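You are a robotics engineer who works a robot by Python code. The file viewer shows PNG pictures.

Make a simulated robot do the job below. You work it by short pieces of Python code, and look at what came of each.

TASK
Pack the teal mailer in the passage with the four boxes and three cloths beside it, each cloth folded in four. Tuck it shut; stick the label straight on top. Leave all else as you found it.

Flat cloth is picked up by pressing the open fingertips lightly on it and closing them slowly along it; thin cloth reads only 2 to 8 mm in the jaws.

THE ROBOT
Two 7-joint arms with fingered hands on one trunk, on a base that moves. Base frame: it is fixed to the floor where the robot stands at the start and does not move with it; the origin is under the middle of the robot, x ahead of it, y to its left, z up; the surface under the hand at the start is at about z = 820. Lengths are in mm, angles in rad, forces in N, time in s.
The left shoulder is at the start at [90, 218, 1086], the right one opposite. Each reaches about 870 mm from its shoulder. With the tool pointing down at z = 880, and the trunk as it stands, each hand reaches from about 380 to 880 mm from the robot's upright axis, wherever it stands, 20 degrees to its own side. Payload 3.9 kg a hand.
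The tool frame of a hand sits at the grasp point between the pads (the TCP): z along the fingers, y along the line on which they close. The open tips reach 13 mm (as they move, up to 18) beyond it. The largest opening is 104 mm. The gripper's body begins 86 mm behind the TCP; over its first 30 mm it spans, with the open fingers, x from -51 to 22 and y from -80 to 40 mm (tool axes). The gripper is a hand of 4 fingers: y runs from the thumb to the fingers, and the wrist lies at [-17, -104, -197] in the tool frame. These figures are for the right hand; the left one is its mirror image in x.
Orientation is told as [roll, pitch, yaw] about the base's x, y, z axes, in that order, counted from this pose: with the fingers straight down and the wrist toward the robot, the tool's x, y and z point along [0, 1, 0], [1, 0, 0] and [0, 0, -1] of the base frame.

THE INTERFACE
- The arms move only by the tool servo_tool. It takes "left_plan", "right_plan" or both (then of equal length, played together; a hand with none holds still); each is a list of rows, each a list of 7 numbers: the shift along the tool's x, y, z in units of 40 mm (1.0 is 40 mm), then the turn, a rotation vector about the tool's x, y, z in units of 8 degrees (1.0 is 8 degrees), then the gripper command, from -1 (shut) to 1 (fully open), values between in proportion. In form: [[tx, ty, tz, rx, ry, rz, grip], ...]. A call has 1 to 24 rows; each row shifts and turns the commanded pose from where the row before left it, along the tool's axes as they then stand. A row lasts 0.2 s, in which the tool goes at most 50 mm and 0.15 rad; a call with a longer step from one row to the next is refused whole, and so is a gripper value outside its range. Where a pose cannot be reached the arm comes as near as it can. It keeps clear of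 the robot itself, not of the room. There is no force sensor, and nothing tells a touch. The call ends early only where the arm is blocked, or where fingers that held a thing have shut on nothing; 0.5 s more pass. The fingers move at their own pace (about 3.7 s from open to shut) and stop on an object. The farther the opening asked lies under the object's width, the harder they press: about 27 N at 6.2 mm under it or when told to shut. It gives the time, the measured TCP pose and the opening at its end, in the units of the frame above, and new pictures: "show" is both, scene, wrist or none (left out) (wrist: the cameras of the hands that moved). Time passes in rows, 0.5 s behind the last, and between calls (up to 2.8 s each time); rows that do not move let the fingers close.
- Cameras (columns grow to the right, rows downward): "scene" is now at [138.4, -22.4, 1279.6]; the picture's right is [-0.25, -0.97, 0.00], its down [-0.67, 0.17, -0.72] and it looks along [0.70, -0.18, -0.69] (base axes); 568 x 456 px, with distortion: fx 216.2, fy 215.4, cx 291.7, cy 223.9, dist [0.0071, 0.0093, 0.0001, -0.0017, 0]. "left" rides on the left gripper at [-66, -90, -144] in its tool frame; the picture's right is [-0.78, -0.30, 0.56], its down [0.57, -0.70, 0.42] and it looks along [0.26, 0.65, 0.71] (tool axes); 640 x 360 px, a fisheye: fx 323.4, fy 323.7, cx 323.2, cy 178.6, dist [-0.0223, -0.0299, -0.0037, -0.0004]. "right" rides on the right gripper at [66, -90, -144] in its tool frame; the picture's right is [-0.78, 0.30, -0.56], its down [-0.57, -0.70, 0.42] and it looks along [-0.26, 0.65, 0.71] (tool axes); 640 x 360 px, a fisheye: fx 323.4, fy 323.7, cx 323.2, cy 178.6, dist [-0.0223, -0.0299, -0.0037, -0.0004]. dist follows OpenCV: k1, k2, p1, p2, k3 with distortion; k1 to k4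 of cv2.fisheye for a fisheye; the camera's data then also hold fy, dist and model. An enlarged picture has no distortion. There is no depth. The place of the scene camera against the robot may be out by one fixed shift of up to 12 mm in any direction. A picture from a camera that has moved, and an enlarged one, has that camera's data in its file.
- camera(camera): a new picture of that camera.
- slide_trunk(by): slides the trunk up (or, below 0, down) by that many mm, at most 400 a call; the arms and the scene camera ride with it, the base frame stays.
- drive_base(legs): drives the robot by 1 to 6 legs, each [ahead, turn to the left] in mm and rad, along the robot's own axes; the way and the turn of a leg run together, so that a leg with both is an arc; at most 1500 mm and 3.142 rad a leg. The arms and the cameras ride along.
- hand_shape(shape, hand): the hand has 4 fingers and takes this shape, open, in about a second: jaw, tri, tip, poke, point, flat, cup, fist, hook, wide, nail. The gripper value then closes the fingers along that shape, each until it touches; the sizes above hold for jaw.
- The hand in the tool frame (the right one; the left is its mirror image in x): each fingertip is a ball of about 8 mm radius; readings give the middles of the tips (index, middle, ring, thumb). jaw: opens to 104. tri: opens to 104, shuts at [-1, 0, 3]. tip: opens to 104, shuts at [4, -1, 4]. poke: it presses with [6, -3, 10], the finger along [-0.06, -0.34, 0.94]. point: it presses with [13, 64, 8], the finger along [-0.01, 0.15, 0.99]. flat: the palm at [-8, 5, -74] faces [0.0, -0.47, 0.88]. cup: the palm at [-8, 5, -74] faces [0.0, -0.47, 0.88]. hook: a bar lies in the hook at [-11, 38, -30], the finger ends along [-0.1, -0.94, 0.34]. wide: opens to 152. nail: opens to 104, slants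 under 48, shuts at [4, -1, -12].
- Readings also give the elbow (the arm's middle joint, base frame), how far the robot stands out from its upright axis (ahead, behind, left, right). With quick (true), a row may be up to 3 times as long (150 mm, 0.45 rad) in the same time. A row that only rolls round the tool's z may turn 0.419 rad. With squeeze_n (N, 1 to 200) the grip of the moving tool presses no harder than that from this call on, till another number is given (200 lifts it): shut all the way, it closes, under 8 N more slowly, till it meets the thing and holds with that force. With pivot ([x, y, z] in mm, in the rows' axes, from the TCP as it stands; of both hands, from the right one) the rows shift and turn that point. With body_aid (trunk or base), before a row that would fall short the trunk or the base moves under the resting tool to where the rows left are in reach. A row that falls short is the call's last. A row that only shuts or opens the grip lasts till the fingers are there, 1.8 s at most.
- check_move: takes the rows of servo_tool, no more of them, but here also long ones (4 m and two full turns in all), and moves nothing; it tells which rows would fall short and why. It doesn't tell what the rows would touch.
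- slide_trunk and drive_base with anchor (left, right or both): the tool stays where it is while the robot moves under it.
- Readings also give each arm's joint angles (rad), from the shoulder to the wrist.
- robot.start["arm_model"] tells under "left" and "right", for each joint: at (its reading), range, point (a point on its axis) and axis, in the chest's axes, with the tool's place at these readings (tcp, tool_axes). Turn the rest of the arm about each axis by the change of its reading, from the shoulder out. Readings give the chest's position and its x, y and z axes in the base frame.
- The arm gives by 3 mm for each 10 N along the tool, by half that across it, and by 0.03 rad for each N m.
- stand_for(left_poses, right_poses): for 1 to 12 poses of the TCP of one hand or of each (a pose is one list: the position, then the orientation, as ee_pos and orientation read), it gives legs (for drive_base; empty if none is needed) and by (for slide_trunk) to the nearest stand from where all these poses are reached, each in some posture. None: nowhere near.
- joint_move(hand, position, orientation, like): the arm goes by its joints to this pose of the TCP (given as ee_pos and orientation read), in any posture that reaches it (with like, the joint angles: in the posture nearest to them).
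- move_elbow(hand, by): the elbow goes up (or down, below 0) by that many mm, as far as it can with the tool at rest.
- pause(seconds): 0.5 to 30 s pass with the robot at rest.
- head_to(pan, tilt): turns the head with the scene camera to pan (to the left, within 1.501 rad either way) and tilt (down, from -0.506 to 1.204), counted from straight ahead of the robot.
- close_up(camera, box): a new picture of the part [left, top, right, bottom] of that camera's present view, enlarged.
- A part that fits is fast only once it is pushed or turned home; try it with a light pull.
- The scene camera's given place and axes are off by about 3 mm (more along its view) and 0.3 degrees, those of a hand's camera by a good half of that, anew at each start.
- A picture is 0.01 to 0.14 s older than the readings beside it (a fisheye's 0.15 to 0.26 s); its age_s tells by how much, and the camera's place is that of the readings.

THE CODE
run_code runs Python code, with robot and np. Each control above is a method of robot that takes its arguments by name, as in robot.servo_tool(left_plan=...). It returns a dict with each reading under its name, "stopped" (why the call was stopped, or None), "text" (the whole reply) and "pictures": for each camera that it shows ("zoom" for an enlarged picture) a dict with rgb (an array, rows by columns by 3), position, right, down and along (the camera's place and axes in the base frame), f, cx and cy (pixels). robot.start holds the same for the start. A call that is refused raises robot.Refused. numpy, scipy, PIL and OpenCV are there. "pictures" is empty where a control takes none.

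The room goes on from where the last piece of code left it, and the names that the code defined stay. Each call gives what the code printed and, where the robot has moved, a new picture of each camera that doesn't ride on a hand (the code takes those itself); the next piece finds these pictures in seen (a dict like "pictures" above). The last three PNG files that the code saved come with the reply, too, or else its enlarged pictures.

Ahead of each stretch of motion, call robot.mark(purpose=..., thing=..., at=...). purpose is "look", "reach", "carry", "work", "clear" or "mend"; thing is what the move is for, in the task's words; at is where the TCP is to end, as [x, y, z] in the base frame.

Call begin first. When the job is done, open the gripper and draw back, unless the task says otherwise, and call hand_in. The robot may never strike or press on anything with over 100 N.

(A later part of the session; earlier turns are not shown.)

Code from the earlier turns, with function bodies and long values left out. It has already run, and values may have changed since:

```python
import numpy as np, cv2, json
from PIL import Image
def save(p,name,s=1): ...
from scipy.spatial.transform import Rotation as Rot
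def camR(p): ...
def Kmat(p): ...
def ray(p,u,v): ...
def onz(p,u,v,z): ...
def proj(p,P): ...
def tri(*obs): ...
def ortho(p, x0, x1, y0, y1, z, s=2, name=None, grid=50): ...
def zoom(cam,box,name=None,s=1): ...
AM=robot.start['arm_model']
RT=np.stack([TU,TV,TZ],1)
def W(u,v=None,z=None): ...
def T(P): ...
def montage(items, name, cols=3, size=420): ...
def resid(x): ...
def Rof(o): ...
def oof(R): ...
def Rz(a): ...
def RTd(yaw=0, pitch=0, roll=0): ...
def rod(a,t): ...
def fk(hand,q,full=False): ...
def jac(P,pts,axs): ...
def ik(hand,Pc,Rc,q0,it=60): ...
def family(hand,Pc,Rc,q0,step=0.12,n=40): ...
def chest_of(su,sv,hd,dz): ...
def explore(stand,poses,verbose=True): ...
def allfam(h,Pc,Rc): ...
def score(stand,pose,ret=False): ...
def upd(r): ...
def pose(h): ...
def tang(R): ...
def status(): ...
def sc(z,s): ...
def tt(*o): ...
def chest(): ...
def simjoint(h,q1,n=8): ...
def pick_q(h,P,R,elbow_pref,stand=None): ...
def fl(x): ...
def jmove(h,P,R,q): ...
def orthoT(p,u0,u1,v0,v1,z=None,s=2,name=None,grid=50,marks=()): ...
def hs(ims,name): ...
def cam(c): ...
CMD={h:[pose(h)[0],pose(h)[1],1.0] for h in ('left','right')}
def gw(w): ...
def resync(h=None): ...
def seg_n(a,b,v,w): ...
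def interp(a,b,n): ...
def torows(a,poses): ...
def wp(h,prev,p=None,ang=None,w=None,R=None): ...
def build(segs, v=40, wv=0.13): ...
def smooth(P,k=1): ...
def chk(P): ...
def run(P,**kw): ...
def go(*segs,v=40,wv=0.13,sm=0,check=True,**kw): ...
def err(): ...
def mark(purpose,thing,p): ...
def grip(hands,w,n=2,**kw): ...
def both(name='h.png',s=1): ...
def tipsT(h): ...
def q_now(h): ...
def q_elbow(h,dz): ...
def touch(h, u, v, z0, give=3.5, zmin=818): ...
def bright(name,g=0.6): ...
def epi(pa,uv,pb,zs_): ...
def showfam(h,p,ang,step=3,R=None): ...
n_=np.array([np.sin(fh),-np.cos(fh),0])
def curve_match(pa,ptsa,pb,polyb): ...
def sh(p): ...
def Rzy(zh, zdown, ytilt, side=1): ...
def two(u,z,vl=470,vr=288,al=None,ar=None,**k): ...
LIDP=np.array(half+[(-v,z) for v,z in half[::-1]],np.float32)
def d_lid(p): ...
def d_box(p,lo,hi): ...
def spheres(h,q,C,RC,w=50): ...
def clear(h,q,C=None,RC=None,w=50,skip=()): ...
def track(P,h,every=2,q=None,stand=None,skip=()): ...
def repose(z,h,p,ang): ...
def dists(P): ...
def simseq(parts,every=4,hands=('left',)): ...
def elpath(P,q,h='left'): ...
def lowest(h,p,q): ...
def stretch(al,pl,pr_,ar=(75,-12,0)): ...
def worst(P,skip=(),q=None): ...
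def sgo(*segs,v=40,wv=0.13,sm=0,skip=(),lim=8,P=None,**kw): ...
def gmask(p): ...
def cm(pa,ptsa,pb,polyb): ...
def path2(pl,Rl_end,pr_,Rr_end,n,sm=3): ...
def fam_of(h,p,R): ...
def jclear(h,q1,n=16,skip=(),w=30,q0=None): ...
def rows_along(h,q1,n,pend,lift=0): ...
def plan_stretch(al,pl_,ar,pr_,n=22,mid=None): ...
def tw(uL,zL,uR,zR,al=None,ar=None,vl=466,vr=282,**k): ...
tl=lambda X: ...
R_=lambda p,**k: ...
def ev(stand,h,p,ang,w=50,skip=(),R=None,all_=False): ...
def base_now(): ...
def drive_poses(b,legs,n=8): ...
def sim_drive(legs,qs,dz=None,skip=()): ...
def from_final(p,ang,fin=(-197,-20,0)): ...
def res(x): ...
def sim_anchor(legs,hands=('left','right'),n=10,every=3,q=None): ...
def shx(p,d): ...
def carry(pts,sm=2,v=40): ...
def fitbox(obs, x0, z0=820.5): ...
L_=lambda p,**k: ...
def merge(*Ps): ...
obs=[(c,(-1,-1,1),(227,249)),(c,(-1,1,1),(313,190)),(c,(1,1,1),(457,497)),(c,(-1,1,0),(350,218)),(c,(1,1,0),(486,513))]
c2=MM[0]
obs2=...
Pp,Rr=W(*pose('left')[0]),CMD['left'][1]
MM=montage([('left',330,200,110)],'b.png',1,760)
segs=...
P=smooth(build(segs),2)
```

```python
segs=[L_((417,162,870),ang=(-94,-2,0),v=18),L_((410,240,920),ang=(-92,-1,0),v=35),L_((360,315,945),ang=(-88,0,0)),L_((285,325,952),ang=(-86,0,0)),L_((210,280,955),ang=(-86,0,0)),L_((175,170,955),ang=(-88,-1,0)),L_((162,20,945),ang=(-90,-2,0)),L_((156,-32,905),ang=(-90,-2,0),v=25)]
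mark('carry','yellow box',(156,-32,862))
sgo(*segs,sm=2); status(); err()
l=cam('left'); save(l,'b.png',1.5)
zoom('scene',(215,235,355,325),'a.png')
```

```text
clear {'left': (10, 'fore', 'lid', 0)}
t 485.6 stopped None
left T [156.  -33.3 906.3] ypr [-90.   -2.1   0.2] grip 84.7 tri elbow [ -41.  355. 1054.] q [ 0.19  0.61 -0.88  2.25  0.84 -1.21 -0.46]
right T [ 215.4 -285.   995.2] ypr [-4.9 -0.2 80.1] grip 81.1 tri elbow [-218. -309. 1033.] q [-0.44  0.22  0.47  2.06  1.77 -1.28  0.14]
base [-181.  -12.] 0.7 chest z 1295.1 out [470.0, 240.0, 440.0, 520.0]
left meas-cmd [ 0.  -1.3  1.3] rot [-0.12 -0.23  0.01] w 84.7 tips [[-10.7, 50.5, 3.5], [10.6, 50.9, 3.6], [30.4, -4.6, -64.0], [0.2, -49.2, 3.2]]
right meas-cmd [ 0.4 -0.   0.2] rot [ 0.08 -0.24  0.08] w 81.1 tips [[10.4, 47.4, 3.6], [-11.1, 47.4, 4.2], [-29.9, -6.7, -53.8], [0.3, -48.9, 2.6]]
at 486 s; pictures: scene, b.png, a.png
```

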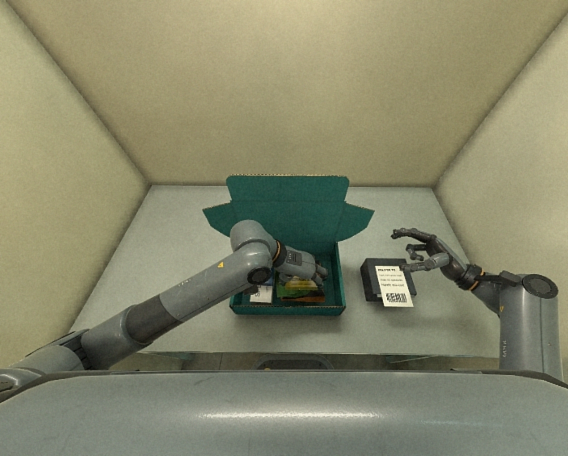

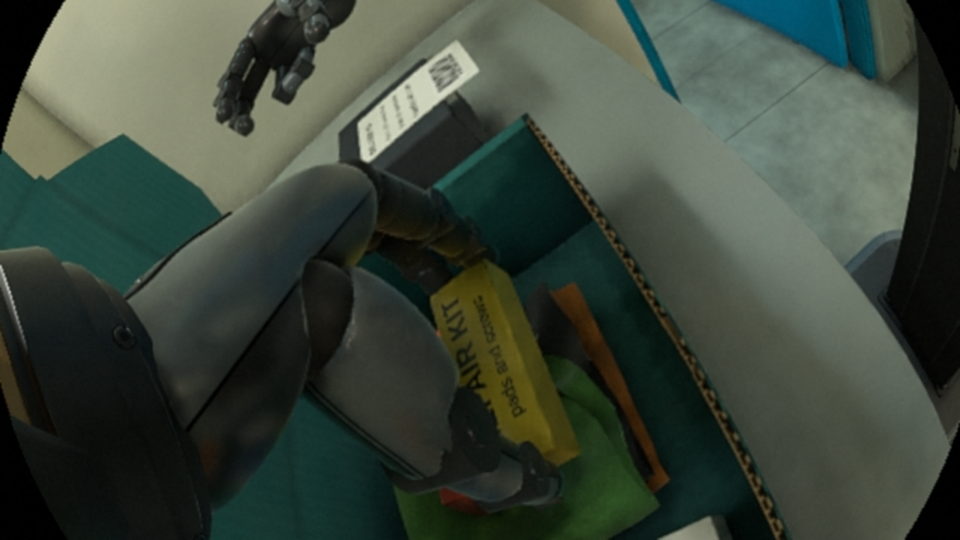

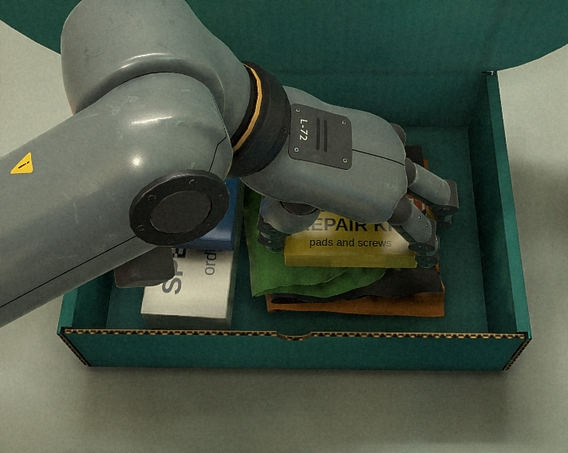

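```python
sgo(L_((162,-28,880),v=15),L_((163,-28,866),v=8),n_(1) if 'n_' in globals() else dict(n=1)); status(); err()
l=cam('left'); MM=montage([('left',330,220,110)],'b.png',1,760)
z=zoom('scene',(260,250,340,310),'a.png')
```

```text
Traceback (most recent call last):
  File "code252", line 1, in <module>
    sgo(L_((162,-28,880),v=15),L_((163,-28,866),v=8),n_(1) if 'n_' in globals() else dict(n=1)); status(); err()
                                                     ~~^^^
TypeError: 'numpy.ndarray' object is not callable
at 486 s; pictures: none, as the robot has not moved
```

```python
sgo(L_((162,-28,880),v=15),L_((163,-28,866),v=8)); status(); err()
l=cam('left'); MM=montage([('left',330,220,110)],'b.png',1,760)
z=zoom('scene',(260,250,340,310),'a.png')
```

```text
clear {'left': (43, 'barrel', 'lid', 2)}
t 486.7 stopped None
left T [163.4 -28.9 866.8] ypr [-90.   -2.2   0.1] grip 84.7 tri elbow [ -45.  353. 1052.] q [ 0.18  0.61 -0.9   2.15  0.84 -1.12 -0.54]
right T [ 215.3 -284.8  995.2] ypr [-4.9 -0.2 80.1] grip 81.1 tri elbow [-218. -309. 1033.] q [-0.44  0.22  0.47  2.06  1.77 -1.28  0.14]
base [-181.  -12.] 0.7 chest z 1295.1 out [470.0, 240.0, 440.0, 520.0]
left meas-cmd [ 0.4 -0.9  0.8] rot [-0.23 -0.11  0.  ] w 84.7 tips [[-10.7, 50.5, 3.5], [10.6, 50.9, 3.6], [30.4, -4.6, -64.0], [0.2, -49.2, 3.2]]
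right meas-cmd [0.3 0.2 0.2] rot [ 0.08 -0.24  0.08] w 81.1 tips [[10.4, 47.4, 3.6], [-11.1, 47.4, 4.2], [-29.9, -6.7, -53.8], [0.3, -48.9, 2.6]]
at 487 s; pictures: scene, b.png, a.png
```

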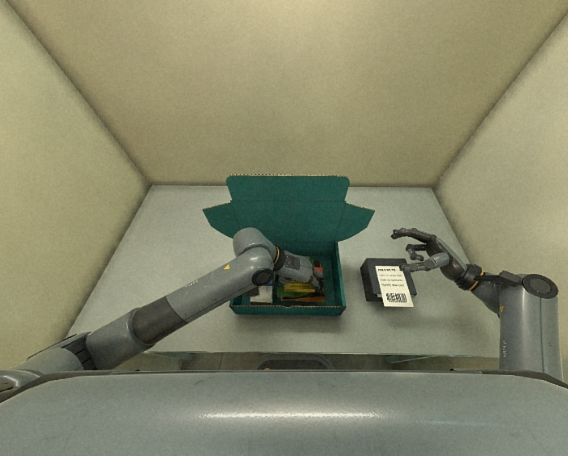

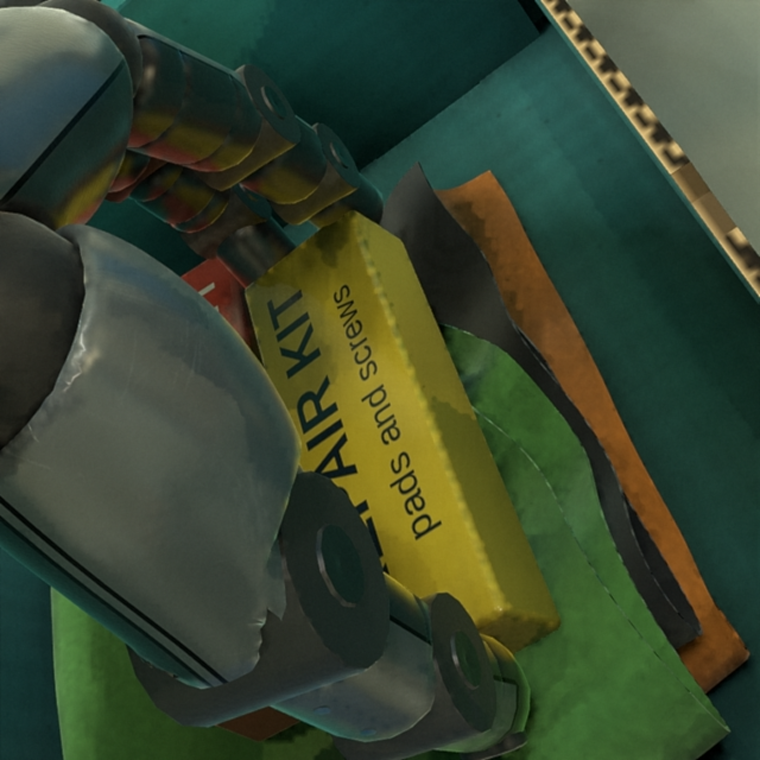

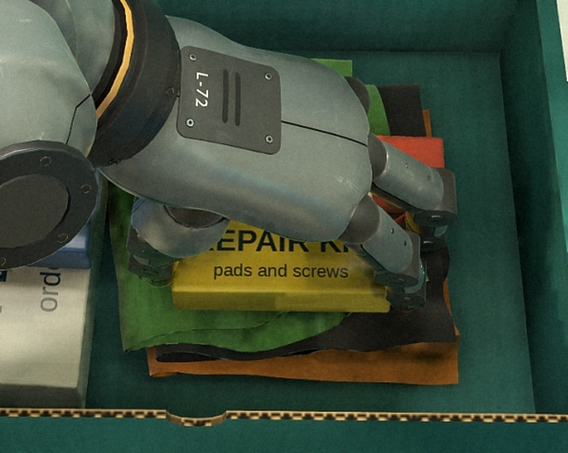

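```python
sgo(L_((163,-28,858),n=2)); status(); err()
l=cam('left'); MM=montage([('left',330,220,110)],'b.png',1,760)
z=zoom('scene',(260,250,340,310),'a.png')
```

```text
clear {'left': (43, 'barrel', 'lid', 0)}
t 487.7 stopped None
left T [163.7 -28.9 859. ] ypr [-90.1  -2.2   0.2] grip 84.7 tri elbow [ -46.  353. 1051.] q [ 0.18  0.6  -0.91  2.13  0.84 -1.11 -0.55]
right T [ 215.3 -284.8  995.2] ypr [-4.9 -0.2 80.1] grip 81.1 tri elbow [-218. -309. 1033.] q [-0.44  0.22  0.47  2.06  1.77 -1.28  0.14]
base [-181.  -12.] 0.7 chest z 1295.1 out [470.0, 240.0, 440.0, 520.0]
left meas-cmd [ 0.7 -0.9  1. ] rot [-0.23 -0.23 -0.11] w 84.7 tips [[-10.7, 50.5, 3.5], [10.6, 50.9, 3.6], [30.4, -4.6, -64.0], [0.2, -49.2, 3.2]]
right meas-cmd [0.3 0.2 0.2] rot [ 0.08 -0.24  0.08] w 81.1 tips [[10.4, 47.4, 3.6], [-11.1, 47.4, 4.2], [-29.9, -6.7, -53.8], [0.3, -48.9, 2.6]]
at 488 s; pictures: scene, b.png, a.png
```

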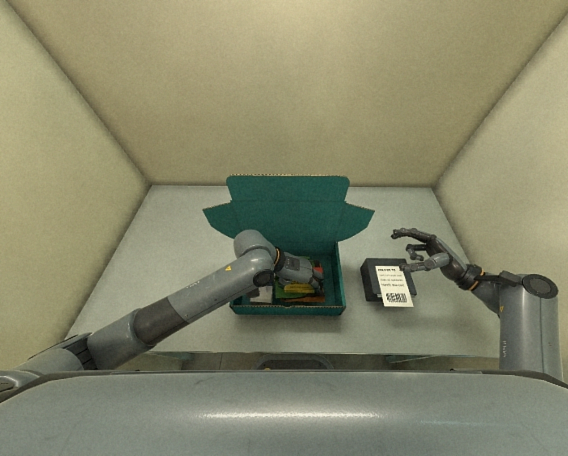

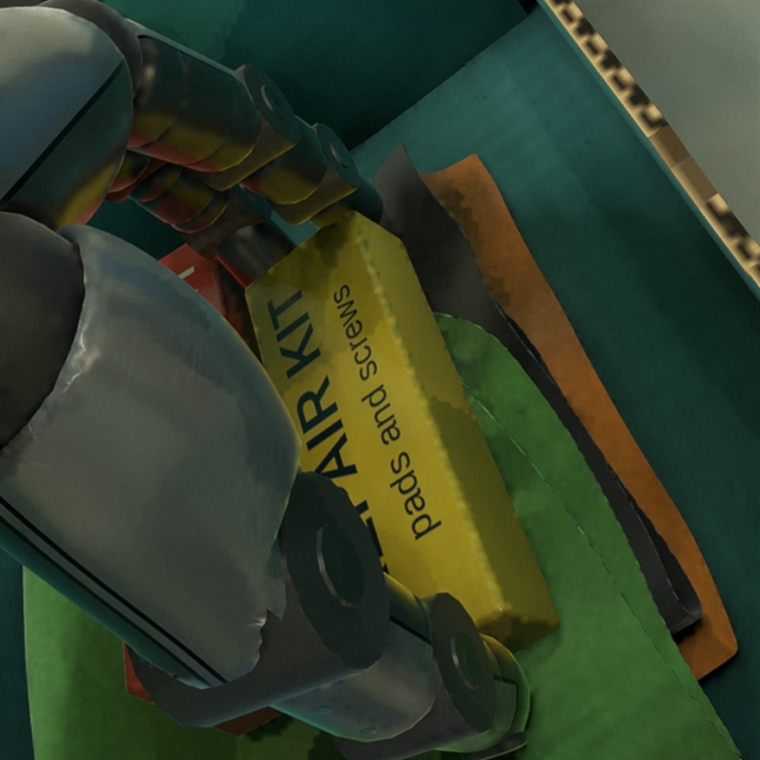

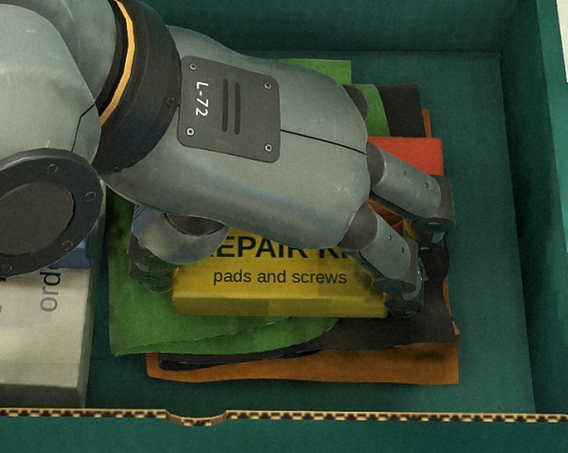

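```python
print(LIDP.reshape(-1,2).tolist())
def lidpts(al=90,thL=0,thR=0,ph=0,v0=1.5,u0=285.5,z0=911,Ln=192,hw=139,fl_=80):
    # al: lid opening angle (deg; 90 upright, 0 shut); th: wing folds; ph: flap fold
    a=np.radians(al); e=np.array([-np.cos(a),0,np.sin(a)]); nin=np.array([-np.sin(a),0,-np.cos(a)]); ev_=np.array([0,1.,0]); O=np.array([u0,v0,z0])
    out={}
    out['panel']=np.array([O+hw*ev_,O+hw*ev_+Ln*e,O-hw*ev_+Ln*e,O-hw*ev_,O+hw*ev_])
    for nm,sg,th in (('L',1,thL),('R',-1,thR)):
        t=np.radians(th); d=sg*ev_*np.cos(t)+nin*np.sin(t)
        out[nm]=np.array([O+sg*hw*ev_+(s+3)*e+dd*d for s,dd in [(0,0),(6,25),(34,60),(64,80),(156,80),(186,0)]])
    p=np.radians(ph); d=e*np.cos(p)+nin*np.sin(p); Q=O+Ln*e
    out['F']=np.array([Q+134*ev_,Q+134*ev_+(fl_-8)*d,Q+126*ev_+fl_*d,Q-126*ev_+fl_*d,Q-134*ev_+(fl_-8)*d,Q-134*ev_])
    return out
def overlay(c,curves,name,s=2,g=1.0):
    im=np.asarray(c['rgb']).astype(np.float32); im=(255*(im/255)**g).astype(np.uint8); im=cv2.resize(im,None,fx=s,fy=s,interpolation=cv2.INTER_CUBIC)
    for k,Pn in curves.items():
        pts=np.concatenate([np.linspace(Pn[i],Pn[i+1],8) for i in range(len(Pn)-1)]); uv=(proj(c,W(pts))+0.5)*s-0.5
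        cv2.polylines(im,[np.round(uv*8).astype(np.int32)],False,(255,0,255),1,cv2.LINE_AA,3)
    Image.fromarray(im).save(name)
z=zoom('scene',(195,160,385,325)); overlay(sh(z),lidpts(),'a.png',1.7)
r_=cam('right'); overlay(r_,lidpts(),'b.png',1.8,0.8)
```

```text
[[0.0, 911.0], [141.0, 911.0], [165.0, 917.0], [200.0, 945.0], [218.0, 975.0], [218.0, 1067.0], [140.0, 1097.0], [140.0, 1103.0], [134.0, 1103.0], [134.0, 1187.0], [0.0, 1187.0], [0.0, 1187.0], [-134.0, 1187.0], [-134.0, 1103.0], [-140.0, 1103.0], [-140.0, 1097.0], [-218.0, 1067.0], [-218.0, 975.0], [-200.0, 945.0], [-165.0, 917.0], [-141.0, 911.0], [0.0, 911.0]]
at 488 s; pictures: a.png, b.png
```

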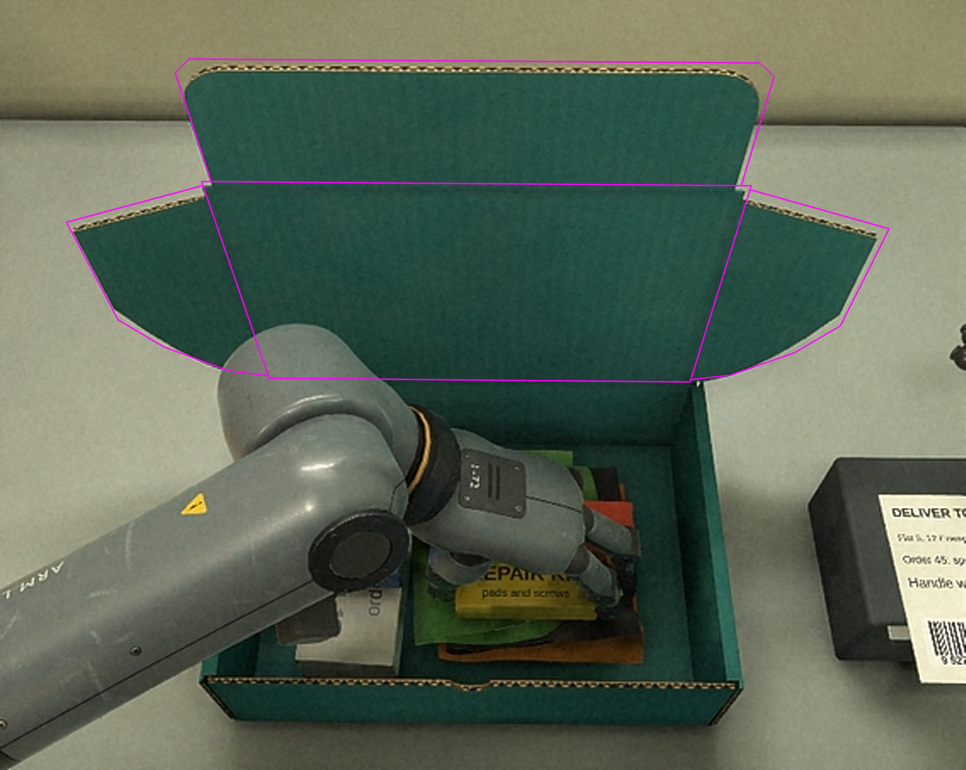

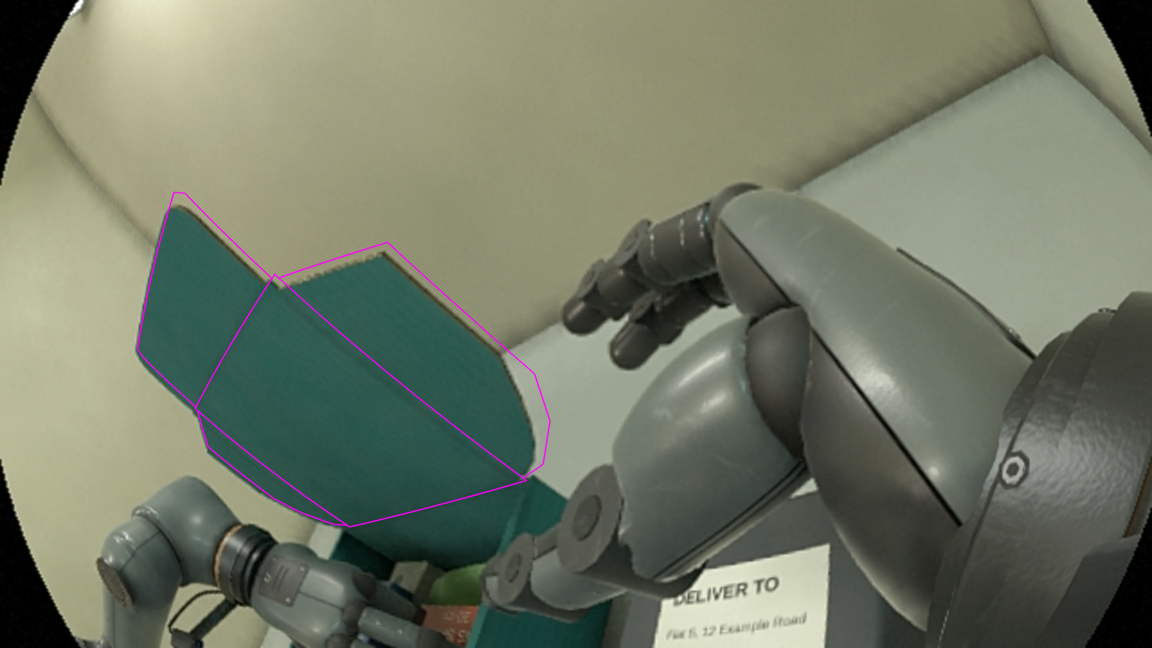

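```python
def tri2(obs):
    A=np.zeros((3,3)); b=np.zeros(3); rs=[]
    for c,uv in obs:
        o,d=ray(c,*uv); d=d/np.linalg.norm(d); M=np.eye(3)-np.outer(d,d); A+=M; b+=M@o; rs.append((o,M))
    X=np.linalg.solve(A,b); return T(X).round(1),round(max(np.linalg.norm(M@(X-o)) for o,M in rs),1)
un=lambda uv,s:((uv[0]+0.5)/s-0.5,(uv[1]+0.5)/s-0.5)
zs=sh(z)
for n,a,b in [('Rtop',(877,238),(384,253)),('Rlow',(833,318),(503,355)),('panelR',(747,198),(280,288)),('Ltop',(73,231),(207,452)),('hingeR',(697,383),(528,480)),('panelL',(204,197),(197,410))]:
    print(n,tri2([(zs,un(a,1.7)),(r_,un(b,1.8))]))
for n,a in [('FL',(202,679)),('FR',(741,684)),('BR',(706,381))]: print(n,T(onz(zs,*un(a,1.7),911)).round(1))
```

```text
Rtop (array([ 282.8, -212.5, 1066.8]), np.float64(1.3))
Rlow (array([ 284.6, -210.5,  992.1]), np.float64(3.0))
panelR (array([ 282.5, -136.4, 1095.9]), np.float64(0.5))
Ltop (array([ 279.5,  216. , 1068.1]), np.float64(0.9))
hingeR (array([ 283.5, -141.9,  912.6]), np.float64(0.0))
panelL (array([ 282.5,  138.8, 1098.2]), np.float64(2.8))
FL [ 92.4 150.5 911. ]
FR [  92.8 -145.4  911. ]
BR [ 285.9 -148.4  911. ]
at 488 s; pictures: none, as the robot has not moved
```

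```python
HG={'right':np.array([283.5,-136.5]),'left':np.array([283.5,139.5])}
def wingpose(h,th,r=58,off=10,z=990,psi=None,dip=10,w=80):
    sg=1 if h=='left' else -1; t=np.radians(th)
    d=np.array([-np.sin(t),sg*np.cos(t)]); n=np.array([np.cos(t),sg*np.sin(t)])
    tip=np.r_[HG[h]+r*d+off*n,z]
    if psi is None: psi=np.interp(th,[0,130],[85,62])
    R=Rzy(-sg*psi,dip,0,sg)
    return tip-R@np.array([0,w/2+7.5,4]),RT@R
def S_(h,p,R,**k): return {h:dict(p=p,R=R,**{a:b for a,b in k.items() if a=='w'}),**{a:b for a,b in k.items() if a in('v','n')}}
for h in ('right','left'):
    for th in (0,45,90,130): p,R=wingpose(h,th); print(h,th,p.round(0),(RT.T@R).round(2).T.tolist())
pL,RL=wingpose('left',0,off=20); pR,RR=wingpose('right',0,off=20)
from scipy.spatial.transform import Slerp
sl=Slerp([0,1],Rot.from_matrix([CMD['left'][1],RL])); Rs=lambda f: sl(f).as_matrix()
segsL=[L_((163,-28,860),w=102,n=2),L_((161,-26,925),v=25),S_('left',(155,50,975),Rs(0.15)),S_('left',(160,170,1000),Rs(0.5),w=80),S_('left',(195,258,1000),Rs(0.85)),S_('left',pL+[0,50,0],RL),S_('left',pL,RL,v=20)]
PL=smooth(build(segsL),1); qL=track(PL,'left',2); print(chk(PL))
```

```text
right 0 [ 246. -194.  991.] [[0.02, 0.17, 0.98], [1.0, -0.09, 0.0], [0.09, 0.98, -0.17]]
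right 45 [ 202. -178.  991.] [[0.04, 0.17, 0.98], [0.97, -0.22, 0.0], [0.22, 0.96, -0.17]]
right 90 [ 180. -133.  991.] [[0.06, 0.16, 0.98], [0.93, -0.36, 0.0], [0.35, 0.92, -0.17]]
right 130 [189. -88. 991.] [[0.08, 0.15, 0.98], [0.88, -0.47, 0.0], [0.46, 0.87, -0.17]]
left 0 [246. 197. 991.] [[-0.02, 0.17, -0.98], [1.0, 0.09, 0.0], [0.09, -0.98, -0.17]]
left 45 [202. 181. 991.] [[-0.04, 0.17, -0.98], [0.97, 0.22, 0.0], [0.22, -0.96, -0.17]]
left 90 [180. 136. 991.] [[-0.06, 0.16, -0.98], [0.93, 0.36, 0.0], [0.35, -0.92, -0.17]]
left 130 [189.  91. 991.] [[-0.08, 0.15, -0.98], [0.88, 0.47, 0.0], [0.46, -0.87, -0.17]]
l 0  tcp [163 -28 859] wr [ 180   83 1052] el [ -47  352 1051] m 0.39 j 4 q4 2.1 (43, 'barrel', 'lid')
l 2  tcp [162 -27 882] wr [ 179   84 1074] el [ -43  356 1054] m 0.33 j 4 q4 2.2 (31, 'finger', 'mailerR')
l 4  tcp [161 -20 924] wr [ 177   91 1117] el [ -37  364 1062] m 0.22 j 4 q4 2.3 (45, 'barrel', 'lid')
l 6  tcp [157  25 958] wr [ 177  159 1136] el [ -75  399 1079] m 0.11 j 4 q4 2.4 (51, 'barrel', 'lid')
l 8  tcp [156  70 979] wr [ 174  227 1136] el [-119  420 1095] m 0.08 j 4 q4 2.4 (45, 'thumb', 'mailerL')
l 10  tcp [158 110 988] wr [ 168  289 1121] el [-158  423 1103] m 0.13 j 4 q4 2.4 (47, 'thumb', 'mailerL')
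l 12  tcp [159 150 996] wr [ 155  345 1105] el [-190  418 1107] m 0.2 j 4 q4 2.3 (44, 'finger', 'lid')
l 14  tcp [ 166  185 1000] wr [ 143  390 1085] el [-209  410 1105] m 0.3 j 4 q4 2.2 (35, 'finger', 'lid')
l 16  tcp [ 178  214 1000] wr [ 131  423 1062] el [-218  401 1101] m 0.39 j 4 q4 2.1 (25, 'finger', 'lid')
l 18  tcp [ 189  243 1000] wr [ 117  450 1042] el [-226  394 1098] m 0.47 j 4 q4 2.0 (39, 'finger', 'lid')
l 20  tcp [215 254 997] wr [ 117  453 1024] el [-222  390 1092] m 0.53 j 4 q4 2.0 (28, 'finger', 'lid')
l 22  tcp [251 244 991] wr [ 130  431 1009] el [-212  385 1083] m 0.54 j 4 q4 2.0 (20, 'finger', 'lid')
l 24  tcp [256 214 991] wr [ 135  401 1008] el [-210  382 1080] m 0.49 j 4 q4 2.0 (9, 'finger', 'lid')
l 25  tcp [256 197 991] wr [ 135  384 1008] el [-211  381 1079] m 0.46 j 4 q4 2.1 (9, 'finger', 'lid')
worst (9, 'finger', 'lid', 24)
every row is in reach
at 488 s; pictures: scene
```

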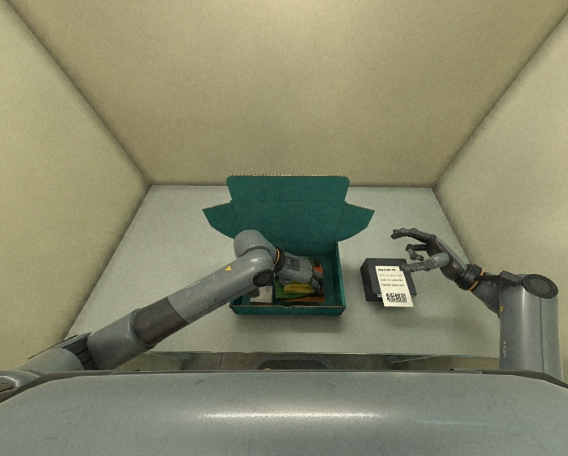

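```python
def arc(h,th0,th1,step=12,**k):
    n=int(np.ceil(abs(th1-th0)/step)); out=[]
    for th in np.linspace(th0,th1,n+1)[1:]:
        p,R=wingpose(h,th,**k); out.append([W(*p),R,gw(k.get('w',80))])
    return out
segsR=[S_('right',pR+[-8,-52,1],RR,w=80,v=25),S_('right',pR,RR,v=20)]
PR=smooth(build(segsR),1); qR=track(PR,'right',1)
track({'right':arc('right',0,135)},'right',2,q=qR,skip=('lid',))
track({'left':arc('left',0,135)},'left',2,q=qL,skip=('lid',));
```

```text
r 0  tcp [ 226 -272  994] wr [ 105 -459 1012] el [-213 -307 1030] m 0.45 j 4 q4 2.1 (46, 'finger', 'lid')
r 1  tcp [ 237 -259  993] wr [ 116 -446 1010] el [-207 -304 1028] m 0.44 j 4 q4 2.1 (32, 'finger', 'lid')
r 2  tcp [ 246 -245  992] wr [ 125 -432 1010] el [-202 -300 1025] m 0.44 j 4 q4 2.1 (19, 'finger', 'lid')
r 3  tcp [ 251 -229  991] wr [ 129 -416 1009] el [-202 -294 1024] m 0.42 j 4 q4 2.1 (8, 'finger', 'lid')
r 4  tcp [ 253 -212  991] wr [ 132 -398 1009] el [-203 -287 1023] m 0.4 j 4 q4 2.1 (7, 'finger', 'lid')
r 5  tcp [ 256 -194  991] wr [ 135 -381 1008] el [-203 -281 1022] m 0.38 j 4 q4 2.1 (9, 'finger', 'lid')
worst (7, 'finger', 'lid', 4)
r 0  tcp [ 234 -193  991] wr [ 107 -376 1008] el [-229 -269 1029] m 0.31 j 4 q4 2.2 (51, 'barrel', 'disp')
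r 2  tcp [ 212 -185  991] wr [  72 -358 1008] el [-260 -244 1042] m 0.22 j 4 q4 2.3 (50, 'barrel', 'disp')
r 4  tcp [ 194 -169  991] wr [  42 -331 1008] el [-287 -216 1059] m 0.15 j 4 q4 2.4 (49, 'finger', 'mailerR')
r 6  tcp [ 182 -146  991] wr [  20 -298 1008] el [-307 -186 1079] m 0.09 j 4 q4 2.4 (40, 'finger', 'mailerR')
r 8  tcp [ 179 -120  991] wr [   7 -260 1008] el [-319 -159 1097] m 0.06 j 4 q4 2.5 (38, 'finger', 'mailerR')
r 10  tcp [186 -95 991] wr [   4 -223 1008] el [-322 -134 1111] m 0.06 j 4 q4 2.5 (40, 'finger', 'mailerR')
r 11  tcp [192 -84 991] wr [   7 -208 1008] el [-319 -125 1113] m 0.07 j 4 q4 2.4 (40, 'finger', 'mailerR')
worst (38, 'finger', 'mailerR', 7)
l 0  tcp [234 196 991] wr [ 107  379 1008] el [-237  374 1086] m 0.39 j 4 q4 2.1 (62, 'finger', 'mailerB')
l 2  tcp [212 188 991] wr [  72  361 1008] el [-269  361 1096] m 0.29 j 4 q4 2.2 (59, 'finger', 'mailerL')
l 4  tcp [194 172 991] wr [  42  334 1008] el [-296  346 1106] m 0.2 j 4 q4 2.3 (50, 'finger', 'mailerL')
l 6  tcp [182 149 991] wr [  20  301 1008] el [-314  336 1116] m 0.12 j 4 q4 2.4 (40, 'finger', 'mailerL')
l 8  tcp [179 123 991] wr [   7  264 1008] el [-319  338 1122] m 0.06 j 4 q4 2.4 (38, 'finger', 'mailerL')
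l 10  tcp [186  98 991] wr [   3  226 1008] el [-331  280 1104] m 0.06 j 4 q4 2.5 (40, 'finger', 'mailerL')
l 11  tcp [192  87 991] wr [   7  211 1008] el [-332  250 1096] m 0.07 j 4 q4 2.4 (40, 'finger', 'mailerL')
worst (38, 'finger', 'mailerL', 7)
at 488 s; pictures: none, as the robot has not moved
```

```python
print(T(np.array([0,0,0.])), base_now())
l=cam('left'); save(l,'b.png',1.8)
```

```text
[-498.69973695   49.69065022    0.        ] (np.float64(-181.08090057205783), np.float64(-12.21706154307297), np.float64(0.5194532567050356))
at 488 s; pictures: b.png
```

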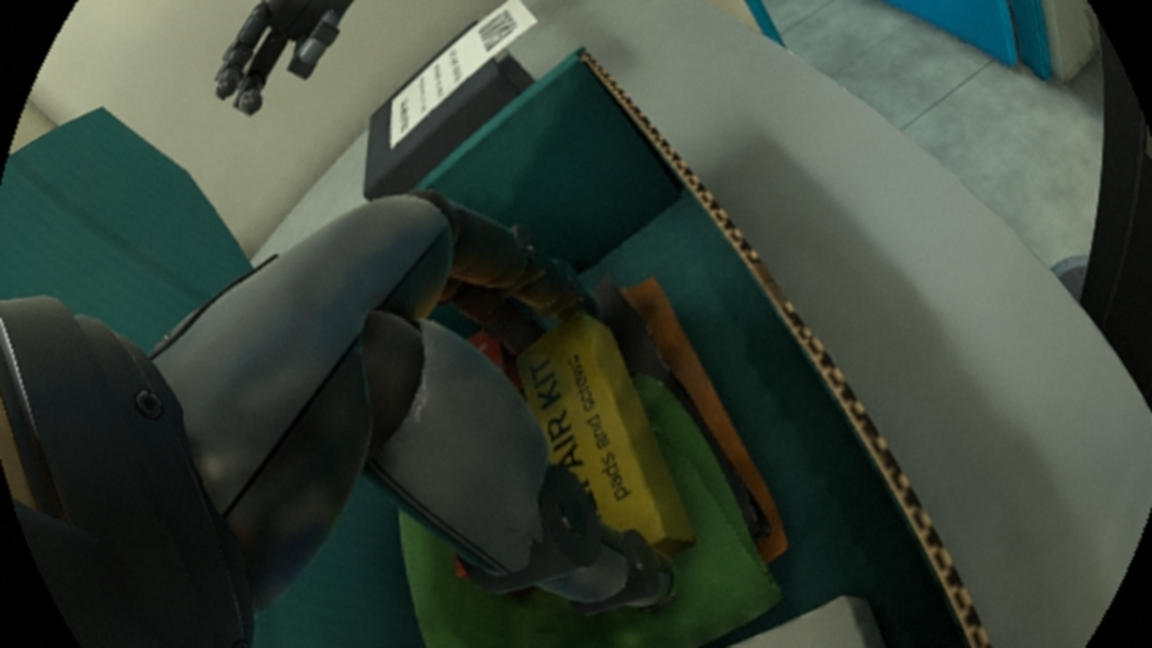

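```python
LM=dict(u0=283.5,v0=1.5,z0=911,Ln=189,hw=138,fl=77,wd=76)
def lidpts(al=90,thL=0,thR=0,ph=0,**kw):
    m={**LM,**kw}; a=np.radians(al); e=np.array([-np.cos(a),0,np.sin(a)]); nin=np.array([-np.sin(a),0,-np.cos(a)]); ev_=np.array([0,1.,0]); O=np.array([m['u0'],m['v0'],m['z0']]); hw=m['hw']; Ln=m['Ln']; wd=m['wd']; fl_=m['fl']
    out={'panel':np.array([O+hw*ev_,O+hw*ev_+Ln*e,O-hw*ev_+Ln*e,O-hw*ev_,O+hw*ev_])}
    for nm,sg,th in (('L',1,thL),('R',-1,thR)):
        t=np.radians(th); d=sg*ev_*np.cos(t)+nin*np.sin(t)
        out[nm]=np.array([O+sg*hw*ev_+s*e+dd*d for s,dd in [(3,0),(10,22),(40,55),(78,wd),(156,wd),(185,0),(3,0)]])
    p=np.radians(ph); d=e*np.cos(p)+nin*np.sin(p); Q=O+Ln*e; fw=hw-4
    out['F']=np.array([Q+fw*ev_,Q+fw*ev_+(fl_-10)*d,Q+(fw-10)*ev_+fl_*d,Q-(fw-10)*ev_+fl_*d,Q-fw*ev_+(fl_-10)*d,Q-fw*ev_,Q+fw*ev_])
    return out
def dpoly(Pn,p):
    a=Pn[1]-Pn[0]; a/=np.linalg.norm(a); n=np.cross(a,Pn[-2]-Pn[0]); n/=np.linalg.norm(n); b=np.cross(n,a)
    c=np.stack([(Pn[:-1]-Pn[0])@a,(Pn[:-1]-Pn[0])@b],1).astype(np.float32); x=p-Pn[0]
    d=cv2.pointPolygonTest(c,(float(x@a),float(x@b)),True); return float(np.hypot(max(0,-d),x@n))-1.5
def handS(h,p,R,w=80):
    # table-frame spheres of the hand in shape tri; R in base frame
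    A=RT.T@R; m=1 if h=='right' else -1; tl=lambda x,y,z:np.asarray(p)+A@np.array([m*x,y,z]); S=[]
    def cap(a,b,r,n,name):
        for s in np.linspace(0,1,n): S.append((a+(b-a)*s,r,name))
    cap(tl(66,-90,-144),tl(66,-95,-155),26,2,'cam')
    for x in (0,-28): cap(tl(x,-20,-108),tl(x,25,-78),24,3,'palm')
    cap(tl(-3,-52,-88),tl(0,-w/2-32,-45),20,3,'thumb'); cap(tl(0,-w/2-32,-45),tl(0,-w/2-16,-12),11,3,'thumb'); S.append((tl(0,-w/2-8,3),8,'ttip'))
    for x,n in ((10.4,'itip'),(-11,'mtip')): cap(tl(x,38,-68),tl(x,w/2+18,-30),12,3,'finger'); S.append((tl(x,w/2+13,-13),9,'finger')); S.append((tl(x,w/2+7.5,4),8,n))
    cap(tl(-33,38,-68),tl(-33,28,-32),12,2,'ring'); cap(tl(-33,28,-32),tl(-30,-7,-54),10,3,'ring')
    cap(tl(-17,-104,-197),tl(-12,-45,-125),42,3,'wrist')
    return S
def gaps(h,p,R,w,L,show=14):
    out={}
    for c,r,n in handS(h,p,R,w):
        for k,Pn in L.items():
            d=dpoly(Pn,c)-r
            if d<out.get((n,k),show): out[(n,k)]=round(d,1)
    return {a+'-'+b:v for (a,b),v in sorted(out.items(),key=lambda x:x[1])}
def flapframe(al,ph):
    a=np.radians(al); p=np.radians(ph); Q=np.array([LM['u0']-LM['Ln']*np.cos(a),0,LM['z0']+LM['Ln']*np.sin(a)])
    b=a-p; return Q,np.array([-np.cos(b),0,np.sin(b)]),np.array([np.sin(b),0,np.cos(b)])   # crease, along flap, outer normal
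def flappose(h,al,ph,Rt,rho=52,v=-100,off=0,w=80):
    Q,d,n=flapframe(al,ph); m=1 if h=='right' else -1
    tips=[Rt@np.array([m*x,w/2+7.5,4]) for x in (10.4,-11)]; t=min(tips,key=lambda t:t@n); mid=np.mean(tips,0)
    p=Q+np.array([0,v,0])+d*rho+n*(9.5+off)-t
    p=p+d*np.clip((t-mid)@d,-6,6)*0
    return p,RT@Rt
def flapR(ph): return Rzy(np.interp(ph,[0,130],[82,70]),np.interp(ph,[0,130],[12,40]),np.interp(ph,[0,130],[0,-25]),-1)
for ph in (0,30,60,90,110,130):
    p,R=flappose('right',90,ph,flapR(ph)); print(ph,p.round(0),gaps('right',p,R,80,lidpts(90,0,0,ph)))
RS=Rzy(-52,12,0,1); pS=np.array([273,70,1050])-RS@np.array([0,47.5,4]); print(pS.round(0),gaps('left',pS,RT@RS,80,lidpts(90,0,0,60),40))
```

```text
0 [ 246.  -95. 1164.] {'mtip-F': 0.0, 'itip-F': 0.6, 'finger-F': 1.9, 'ring-F': 2.4}
30 [ 218.  -93. 1157.] {'mtip-F': -0.0, 'finger-F': 4.0, 'ring-F': 4.8, 'itip-F': 9.4}
60 [ 195.  -92. 1137.] {'ring-F': -1.9, 'mtip-F': -0.0, 'finger-F': 6.9}
90 [ 183.  -91. 1108.] {'ring-F': -0.9, 'mtip-F': 0.0, 'finger-F': 9.3}
110 [ 183.  -92. 1088.] {'mtip-F': 0.0, 'ring-F': 6.1, 'finger-F': 9.5}
130 [ 189.  -93. 1069.] {'mtip-F': -0.0, 'finger-F': 8.3, 'ring-F': 13.5}
[ 233.   44. 1051.] {'itip-panel': -0.3, 'mtip-panel': 2.4, 'finger-panel': 4.6, 'finger-F': 25.6, 'finger-L': 29.0, 'itip-F': 31.4, 'ring-panel': 38.3}
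at 488 s; pictures: none, as the robot has not moved
```

```python
def flapR(ph): return Rzy(np.interp(ph,[0,130],[82,70]),np.interp(ph,[0,90,130],[18,40,42]),np.interp(ph,[0,130],[0,-22]),-1)
for ph in (0,30,60,90,110,130):
    p,R=flappose('right',90,ph,flapR(ph),v=-106); print(ph,p.round(0),gaps('right',p,R,80,lidpts(90,0,0,ph)))
import copy
CMD0=copy.deepcopy(CMD)
P1=build([L_((163,-28,859),w=102,n=2),L_((162,-26,900),v=21),L_((160,-10,950),v=30)]); q1=track(P1,'left',3)
qs=sim_anchor([[-140,0]],q={'left':q1,'right':q_now('right')})
bn=base_now(); stand=(bn[0]-140,bn[1]-1.3,bn[2],T(chest()[0])[2]-1070.9)
CMD['left']=list(P1['left'][-1])
p0,R0=flappose('right',90,0,flapR(0),v=-106,off=8)
PL=build([S_('left',(190,30,1020),Slerp([0,1],Rot.from_matrix([CMD['left'][1],RT@RS]))(0.7).as_matrix(),w=80),S_('left',pS+[-8,0,0],RT@RS)]); smooth(PL,1)
PR=build([S_('right',(225,-240,1110),R0,w=80),S_('right',p0+[2,-60,0],R0),S_('right',p0,R0,v=25)]); smooth(PR,1)
ql=track(PL,'left',3,q=qs['left'],stand=stand); qr=track(PR,'right',2,q=qs['right'],stand=stand)
A={'right':[[W(*flappose('right',90,ph,flapR(ph),v=-106)[0]),RT@flapR(ph),gw(80)] for ph in range(0,131,10)]}
track(A,'right',3,q=qr,stand=stand,skip=('lid',))
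CMD.update(copy.deepcopy(CMD0))
```

```text
0 [ 246. -100. 1164.] {'mtip-F': 0.0, 'itip-F': 0.9, 'finger-F': 2.2, 'ring-F': 5.8}
30 [ 218.  -98. 1158.] {'mtip-F': -0.0, 'finger-F': 5.1, 'ring-F': 6.0, 'itip-F': 9.5}
60 [ 195.  -97. 1138.] {'mtip-F': -0.0, 'ring-F': 1.1, 'finger-F': 8.7}
90 [ 184.  -96. 1111.] {'mtip-F': 0.0, 'ring-F': 6.8, 'finger-F': 11.0}
110 [ 183.  -97. 1090.] {'mtip-F': 0.0, 'finger-F': 10.3, 'ring-F': 12.1}
130 [ 190.  -97. 1071.] {'mtip-F': -0.0, 'finger-F': 8.3, 'itip-F': 13.2}
l 0  tcp [163 -28 858] wr [ 180   83 1051] el [ -47  352 1051] m 0.39 j 4 q4 2.1 (43, 'barrel', 'lid')
l 3  tcp [162 -26 900] wr [ 179   85 1093] el [ -40  358 1057] m 0.28 j 4 q4 2.2 (36, 'finger', 'mailerR')
l 5  tcp [160 -10 950] wr [ 177  101 1143] el [ -34  373 1068] m 0.15 j 4 q4 2.4 (45, 'barrel', 'lid')
worst (30, 'finger', 'mailerR', 1)
[-223.  -13.    1.] [('l', '', [-47, 363, 1071], 2.24, (45, 'barrel', 'lid')), ('r', '', [-224, -320, 1026], 1.98, (57, 'finger', 'disp'))]
[-265.  -13.    1.] [('l', '', [-63, 351, 1076], 2.11, (46, 'barrel', 'lid')), ('r', '', [-229, -330, 1023], 1.88, (57, 'finger', 'disp'))]
[-307.  -13.    1.] [('l', '', [-79, 337, 1084], 1.96, (46, 'barrel', 'lid')), ('r', '', [-232, -338, 1023], 1.76, (57, 'finger', 'disp'))]
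[-321.  -13.    1.] [('l', '', [-84, 331, 1087], 1.91, (47, 'barrel', 'lid')), ('r', '', [-233, -340, 1024], 1.71, (57, 'finger', 'disp'))]
l 0  tcp [162  -7 955] wr [ 175  119 1139] el [ -97  336 1081] m 0.59 j 4 q4 1.9 (48, 'barrel', 'lid')
l 3  tcp [169   1 970] wr [ 161  165 1121] el [-138  343 1062] m 0.54 j 4 q4 2.0 (47, 'finger', 'lid')
l 6  tcp [175  10 985] wr [ 135  197 1101] el [-183  338 1043] m 0.48 j 4 q4 2.0 (30, 'finger', 'lid')
l 9  tcp [ 181   19 1000] wr [ 101  210 1081] el [-231  317 1026] m 0.41 j 4 q4 2.1 (22, 'finger', 'lid')
l 12  tcp [ 188   27 1015] wr [  64  206 1067] el [-277  271 1012] m 0.35 j 4 q4 2.2 (23, 'finger', 'lid')
l 15  tcp [ 202   35 1030] wr [  38  183 1062] el [-308  191 1010] m 0.33 j 4 q4 2.2 (22, 'finger', 'lid')
l 18  tcp [ 219   42 1046] wr [  24  148 1070] el [-319   93 1037] m 0.03 j 2 q4 2.2 (15, 'finger', 'lid')
l 19  tcp [ 225   44 1051] wr [  22  134 1075] el [-321   92 1038] m 0.03 j 2 q4 2.1 (10, 'finger', 'lid')
worst (10, 'finger', 'lid', 19)
r 0  tcp [ 218 -274 1024] wr [  94 -458 1048] el [-239 -343 1025] m 0.68 j 4 q4 1.8 (50, 'finger', 'lid')
r 2  tcp [ 222 -251 1081] wr [  94 -430 1119] el [-238 -354 1030] m 0.48 j 4 q4 2.0 (33, 'finger', 'lid')
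r 4  tcp [ 235 -213 1128] wr [ 105 -389 1173] el [-217 -357 1033] m 0.36 j 4 q4 2.1 (21, 'finger', 'lid')
r 6  tcp [ 253 -161 1159] wr [ 123 -337 1204] el [-185 -347 1034] m 0.33 j 4 q4 2.2 (23, 'finger', 'lid')
r 8  tcp [ 255 -120 1164] wr [ 124 -295 1208] el [-177 -331 1030] m 0.31 j 4 q4 2.2 (7, 'finger', 'lid')
r 9  tcp [ 254 -100 1164] wr [ 124 -275 1208] el [-174 -322 1027] m 0.31 j 4 q4 2.2 (6, 'finger', 'lid')
worst (6, 'finger', 'lid', 9)
r 0  tcp [ 246 -100 1164] wr [ 116 -275 1209] el [-181 -323 1026] m 0.28 j 4 q4 2.2 (195, 'fore', 'disp')
r 3  tcp [ 218  -98 1158] wr [  82 -264 1218] el [-203 -330 1024] m 0.16 j 4 q4 2.3 (210, 'upper', 'wallR')
r 6  tcp [ 195  -97 1138] wr [  55 -252 1215] el [-226 -338 1024] m 0.09 j 4 q4 2.4 (198, 'finger', 'mailerR')
r 9  tcp [ 184  -96 1111] wr [  41 -241 1204] el [-242 -345 1026] m 0.07 j 4 q4 2.4 (175, 'finger', 'mailerR')
r 12  tcp [ 186  -97 1080] wr [  39 -238 1172] el [-261 -345 1026] m 0.12 j 4 q4 2.4 (149, 'finger', 'mailerR')
r 13  tcp [ 190  -97 1071] wr [  42 -238 1162] el [-262 -345 1026] m 0.14 j 4 q4 2.4 (140, 'finger', 'mailerR')
worst (140, 'finger', 'mailerR', 13)
at 488 s; pictures: none, as the robot has not moved
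```

```python
def simq(P,h,q,stand):
    C,RC=chest() if stand is None else chest_of(*stand); lo,hi=np.array(AM[h]['range']).T; mm=9; ok_all=True; ev_=[]
    for p in P[h]:
        q,ok=ik(h,RC.T@(p[0]-C),RC.T@p[1],q,30); ok_all&=bool(ok); mm=min(mm,np.minimum(q-lo,hi-q).min()); ev_.append(T(C+RC@fk(h,q,True)[2][3]))
    ev_=np.array(ev_); return q,ok_all,round(mm,2),ev_[-1].round(0),np.abs(ev_[:,1]).min().round(0),np.abs(ev_[:,1]).max().round(0)
qs=sim_anchor([[-170,0]],q={'left':q1,'right':q_now('right')},every=10)
stand=(bn[0]-170,bn[1]-1.5,bn[2],T(chest()[0])[2]-1070.9)
CMD['left']=list(P1['left'][-1])
for hd,dip,yt,vv in [(-52,12,0,70),(-55,12,0,100),(-55,12,-30,100),(-55,20,-45,100),(-55,30,0,100),(-55,30,-30,100),(-60,25,-20,100),(-50,25,-20,90)]:
    RS=Rzy(hd,dip,yt,1); pS=np.array([273,vv,1050])-RS@np.array([0,47.5,4])
    PL=build([S_('left',(190,45,1015),Slerp([0,1],Rot.from_matrix([CMD['left'][1],RT@RS]))(0.7).as_matrix(),w=80),S_('left',pS+[-8,0,0],RT@RS)])
    print((hd,dip,yt,vv),len(PL['left']),simq(PL,'left',qs['left'],stand)[1:],gaps('left',pS,RT@RS,80,lidpts(90,0,0,60),20))
CMD.update(copy.deepcopy(CMD0))
```

```text
[-351.  -14.    1.] [('l', '', [-96, 319, 1095], 1.79, (47, 'barrel', 'lid')), ('r', '', [-234, -343, 1029], 1.61, (56, 'finger', 'disp'))]
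(-52, 12, 0, 70) 20 (True, np.float64(0.03), array([-321.,   96., 1030.]), np.float64(96.0), np.float64(336.0)) {'itip-panel': -0.3, 'mtip-panel': 2.4, 'finger-panel': 4.6}
(-55, 12, 0, 100) 19 (True, np.float64(0.04), array([-312.,  102., 1027.]), np.float64(102.0), np.float64(336.0)) {'itip-panel': -0.2, 'mtip-panel': 2.3, 'finger-panel': 3.8, 'finger-L': 7.8}
(-55, 12, -30, 100) 16 (True, np.float64(0.43), array([-312.,  214., 1006.]), np.float64(214.0), np.float64(339.0)) {'mtip-panel': -2.4, 'finger-panel': 1.9, 'itip-panel': 4.2, 'finger-L': 4.9}
(-55, 20, -45, 100) 15 (True, np.float64(0.47), array([-297.,  254., 1008.]), np.float64(254.0), np.float64(342.0)) {'mtip-panel': -3.8, 'finger-panel': 0.4, 'finger-L': 3.5, 'itip-panel': 5.6, 'ring-L': 15.9, 'ring-panel': 16.1}
(-55, 30, 0, 100) 19 (True, np.float64(0.12), array([-288.,  123., 1018.]), np.float64(123.0), np.float64(337.0)) {'itip-panel': -2.0, 'finger-panel': 1.0, 'mtip-panel': 4.2, 'finger-L': 7.4, 'finger-F': 15.2, 'palm-F': 18.2}
(-55, 30, -30, 100) 16 (True, np.float64(0.35), array([-305.,  188., 1006.]), np.float64(188.0), np.float64(341.0)) {'mtip-panel': -0.8, 'finger-panel': 2.0, 'itip-panel': 2.7, 'finger-L': 4.0, 'finger-F': 14.4}
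(-60, 25, -20, 100) 16 (True, np.float64(0.35), array([-302.,  191., 1006.]), np.float64(191.0), np.float64(340.0)) {'mtip-panel': -0.1, 'finger-panel': 1.8, 'itip-panel': 2.0, 'finger-L': 2.4, 'finger-F': 15.7}
(-50, 25, -20, 90) 17 (True, np.float64(0.05), array([-316.,  105., 1026.]), np.float64(105.0), np.float64(340.0)) {'mtip-panel': 0.9, 'itip-panel': 1.1, 'finger-panel': 5.4, 'finger-L': 12.9, 'finger-F': 17.8}
at 488 s; pictures: none, as the robot has not moved
```

```python
CMD['left']=list(P1['left'][-1])
for hd,dip,yt,vv in [(-55,20,-60,0),(-55,25,-75,0),(-50,25,-90,0),(-55,28,-90,-20),(-45,28,-90,-20),(-55,25,-105,-20),(-50,28,-115,-30),(-40,28,-120,-30)]:
    RS=Rzy(hd,dip,yt,1); pS=np.array([271,vv,1045])-RS@np.array([0,47.5,4])
    PL=build([S_('left',(185,5,990),Slerp([0,1],Rot.from_matrix([CMD['left'][1],RT@RS]))(0.7).as_matrix(),w=80),S_('left',pS+[-8,0,0],RT@RS)])
    o=simq(PL,'left',qs['left'],stand)
    print((hd,dip,yt,vv),len(PL['left']),pS.round(0),o[1:],gaps('left',pS,RT@RS,80,lidpts(90,0,0,60),25),clear('left',o[0],*chest_of(*stand),80,('lid',)))
CMD.update(copy.deepcopy(CMD0))
```

```text
(-55, 20, -60, 0) 13 [2.410e+02 1.000e+00 1.008e+03] (True, np.float64(0.46), array([-269.,  222., 1005.]), np.float64(222.0), np.float64(335.0)) {'mtip-panel': -3.7, 'finger-panel': 1.3, 'itip-panel': 9.4, 'ring-panel': 9.5} (7, 'barrel', 'mailerF')
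(-55, 25, -75, 0) 12 [ 248.   12. 1005.] (True, np.float64(0.55), array([-244.,  251., 1010.]), np.float64(251.0), np.float64(337.0)) {'mtip-panel': -5.0, 'finger-panel': 0.4, 'ring-panel': 2.4, 'itip-panel': 10.6, 'palm-panel': 19.3, 'finger-F': 24.7} (26, 'barrel', 'mailerL')
(-50, 25, -90, 0) 10 [ 256.   18. 1004.] (True, np.float64(0.54), array([-229.,  259., 1014.]), np.float64(259.0), np.float64(340.0)) {'mtip-panel': -5.4, 'ring-panel': -0.0, 'finger-panel': 2.0, 'itip-panel': 11.0, 'palm-panel': 19.4, 'finger-F': 24.0} (31, 'barrel', 'mailerL')
(-55, 28, -90, -20) 10 [2.560e+02 1.000e+00 1.005e+03] (True, np.float64(0.57), array([-211.,  265., 1019.]), np.float64(265.0), np.float64(340.0)) {'mtip-panel': -6.0, 'ring-panel': -4.5, 'finger-panel': 0.1, 'itip-panel': 11.5, 'palm-panel': 11.7, 'finger-F': 21.2, 'ring-F': 24.4, 'palm-F': 24.6} (40, 'barrel', 'mailerL')
(-45, 28, -90, -20) 10 [ 253.   -2. 1005.] (True, np.float64(0.49), array([-239.,  268., 1014.]), np.float64(268.0), np.float64(341.0)) {'mtip-panel': -4.8, 'finger-panel': 3.0, 'ring-panel': 4.6, 'itip-panel': 10.4, 'finger-F': 23.5} (31, 'barrel', 'mailerL')
(-55, 25, -105, -20) 10 [ 268.    6. 1005.] (True, np.float64(0.59), array([-177.,  267., 1030.]), np.float64(267.0), np.float64(342.0)) {'ring-panel': -10.0, 'mtip-panel': -6.4, 'finger-panel': 1.3, 'ttip-panel': 5.6, 'palm-panel': 6.2, 'thumb-panel': 10.6, 'itip-panel': 11.9, 'palm-F': 19.3, 'ring-F': 19.3, 'finger-F': 21.8} (35, 'cam', 'mailerL')
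(-50, 28, -115, -30) 9 [2.710e+02 1.000e+00 1.009e+03] (True, np.float64(0.56), array([-173.,  282., 1034.]), np.float64(282.0), np.float64(345.0)) {'ring-panel': -8.7, 'mtip-panel': -6.0, 'ttip-panel': -1.2, 'finger-panel': 2.9, 'thumb-panel': 3.9, 'palm-panel': 9.4, 'itip-panel': 11.5, 'palm-F': 12.8, 'ring-F': 13.7, 'finger-F': 21.1} (44, 'cam', 'mailerL')
(-40, 28, -120, -30) 9 [ 269.    3. 1011.] (True, np.float64(0.49), array([-196.,  295., 1031.]), np.float64(295.0), np.float64(348.0)) {'mtip-panel': -5.1, 'ring-panel': -1.1, 'ttip-panel': 2.7, 'finger-panel': 5.5, 'thumb-panel': 9.8, 'itip-panel': 10.7, 'palm-F': 16.5, 'ring-F': 16.9, 'palm-panel': 21.6, 'finger-F': 22.9} (46, 'cam', 'mailerF')
at 488 s; pictures: none, as the robot has not moved
```

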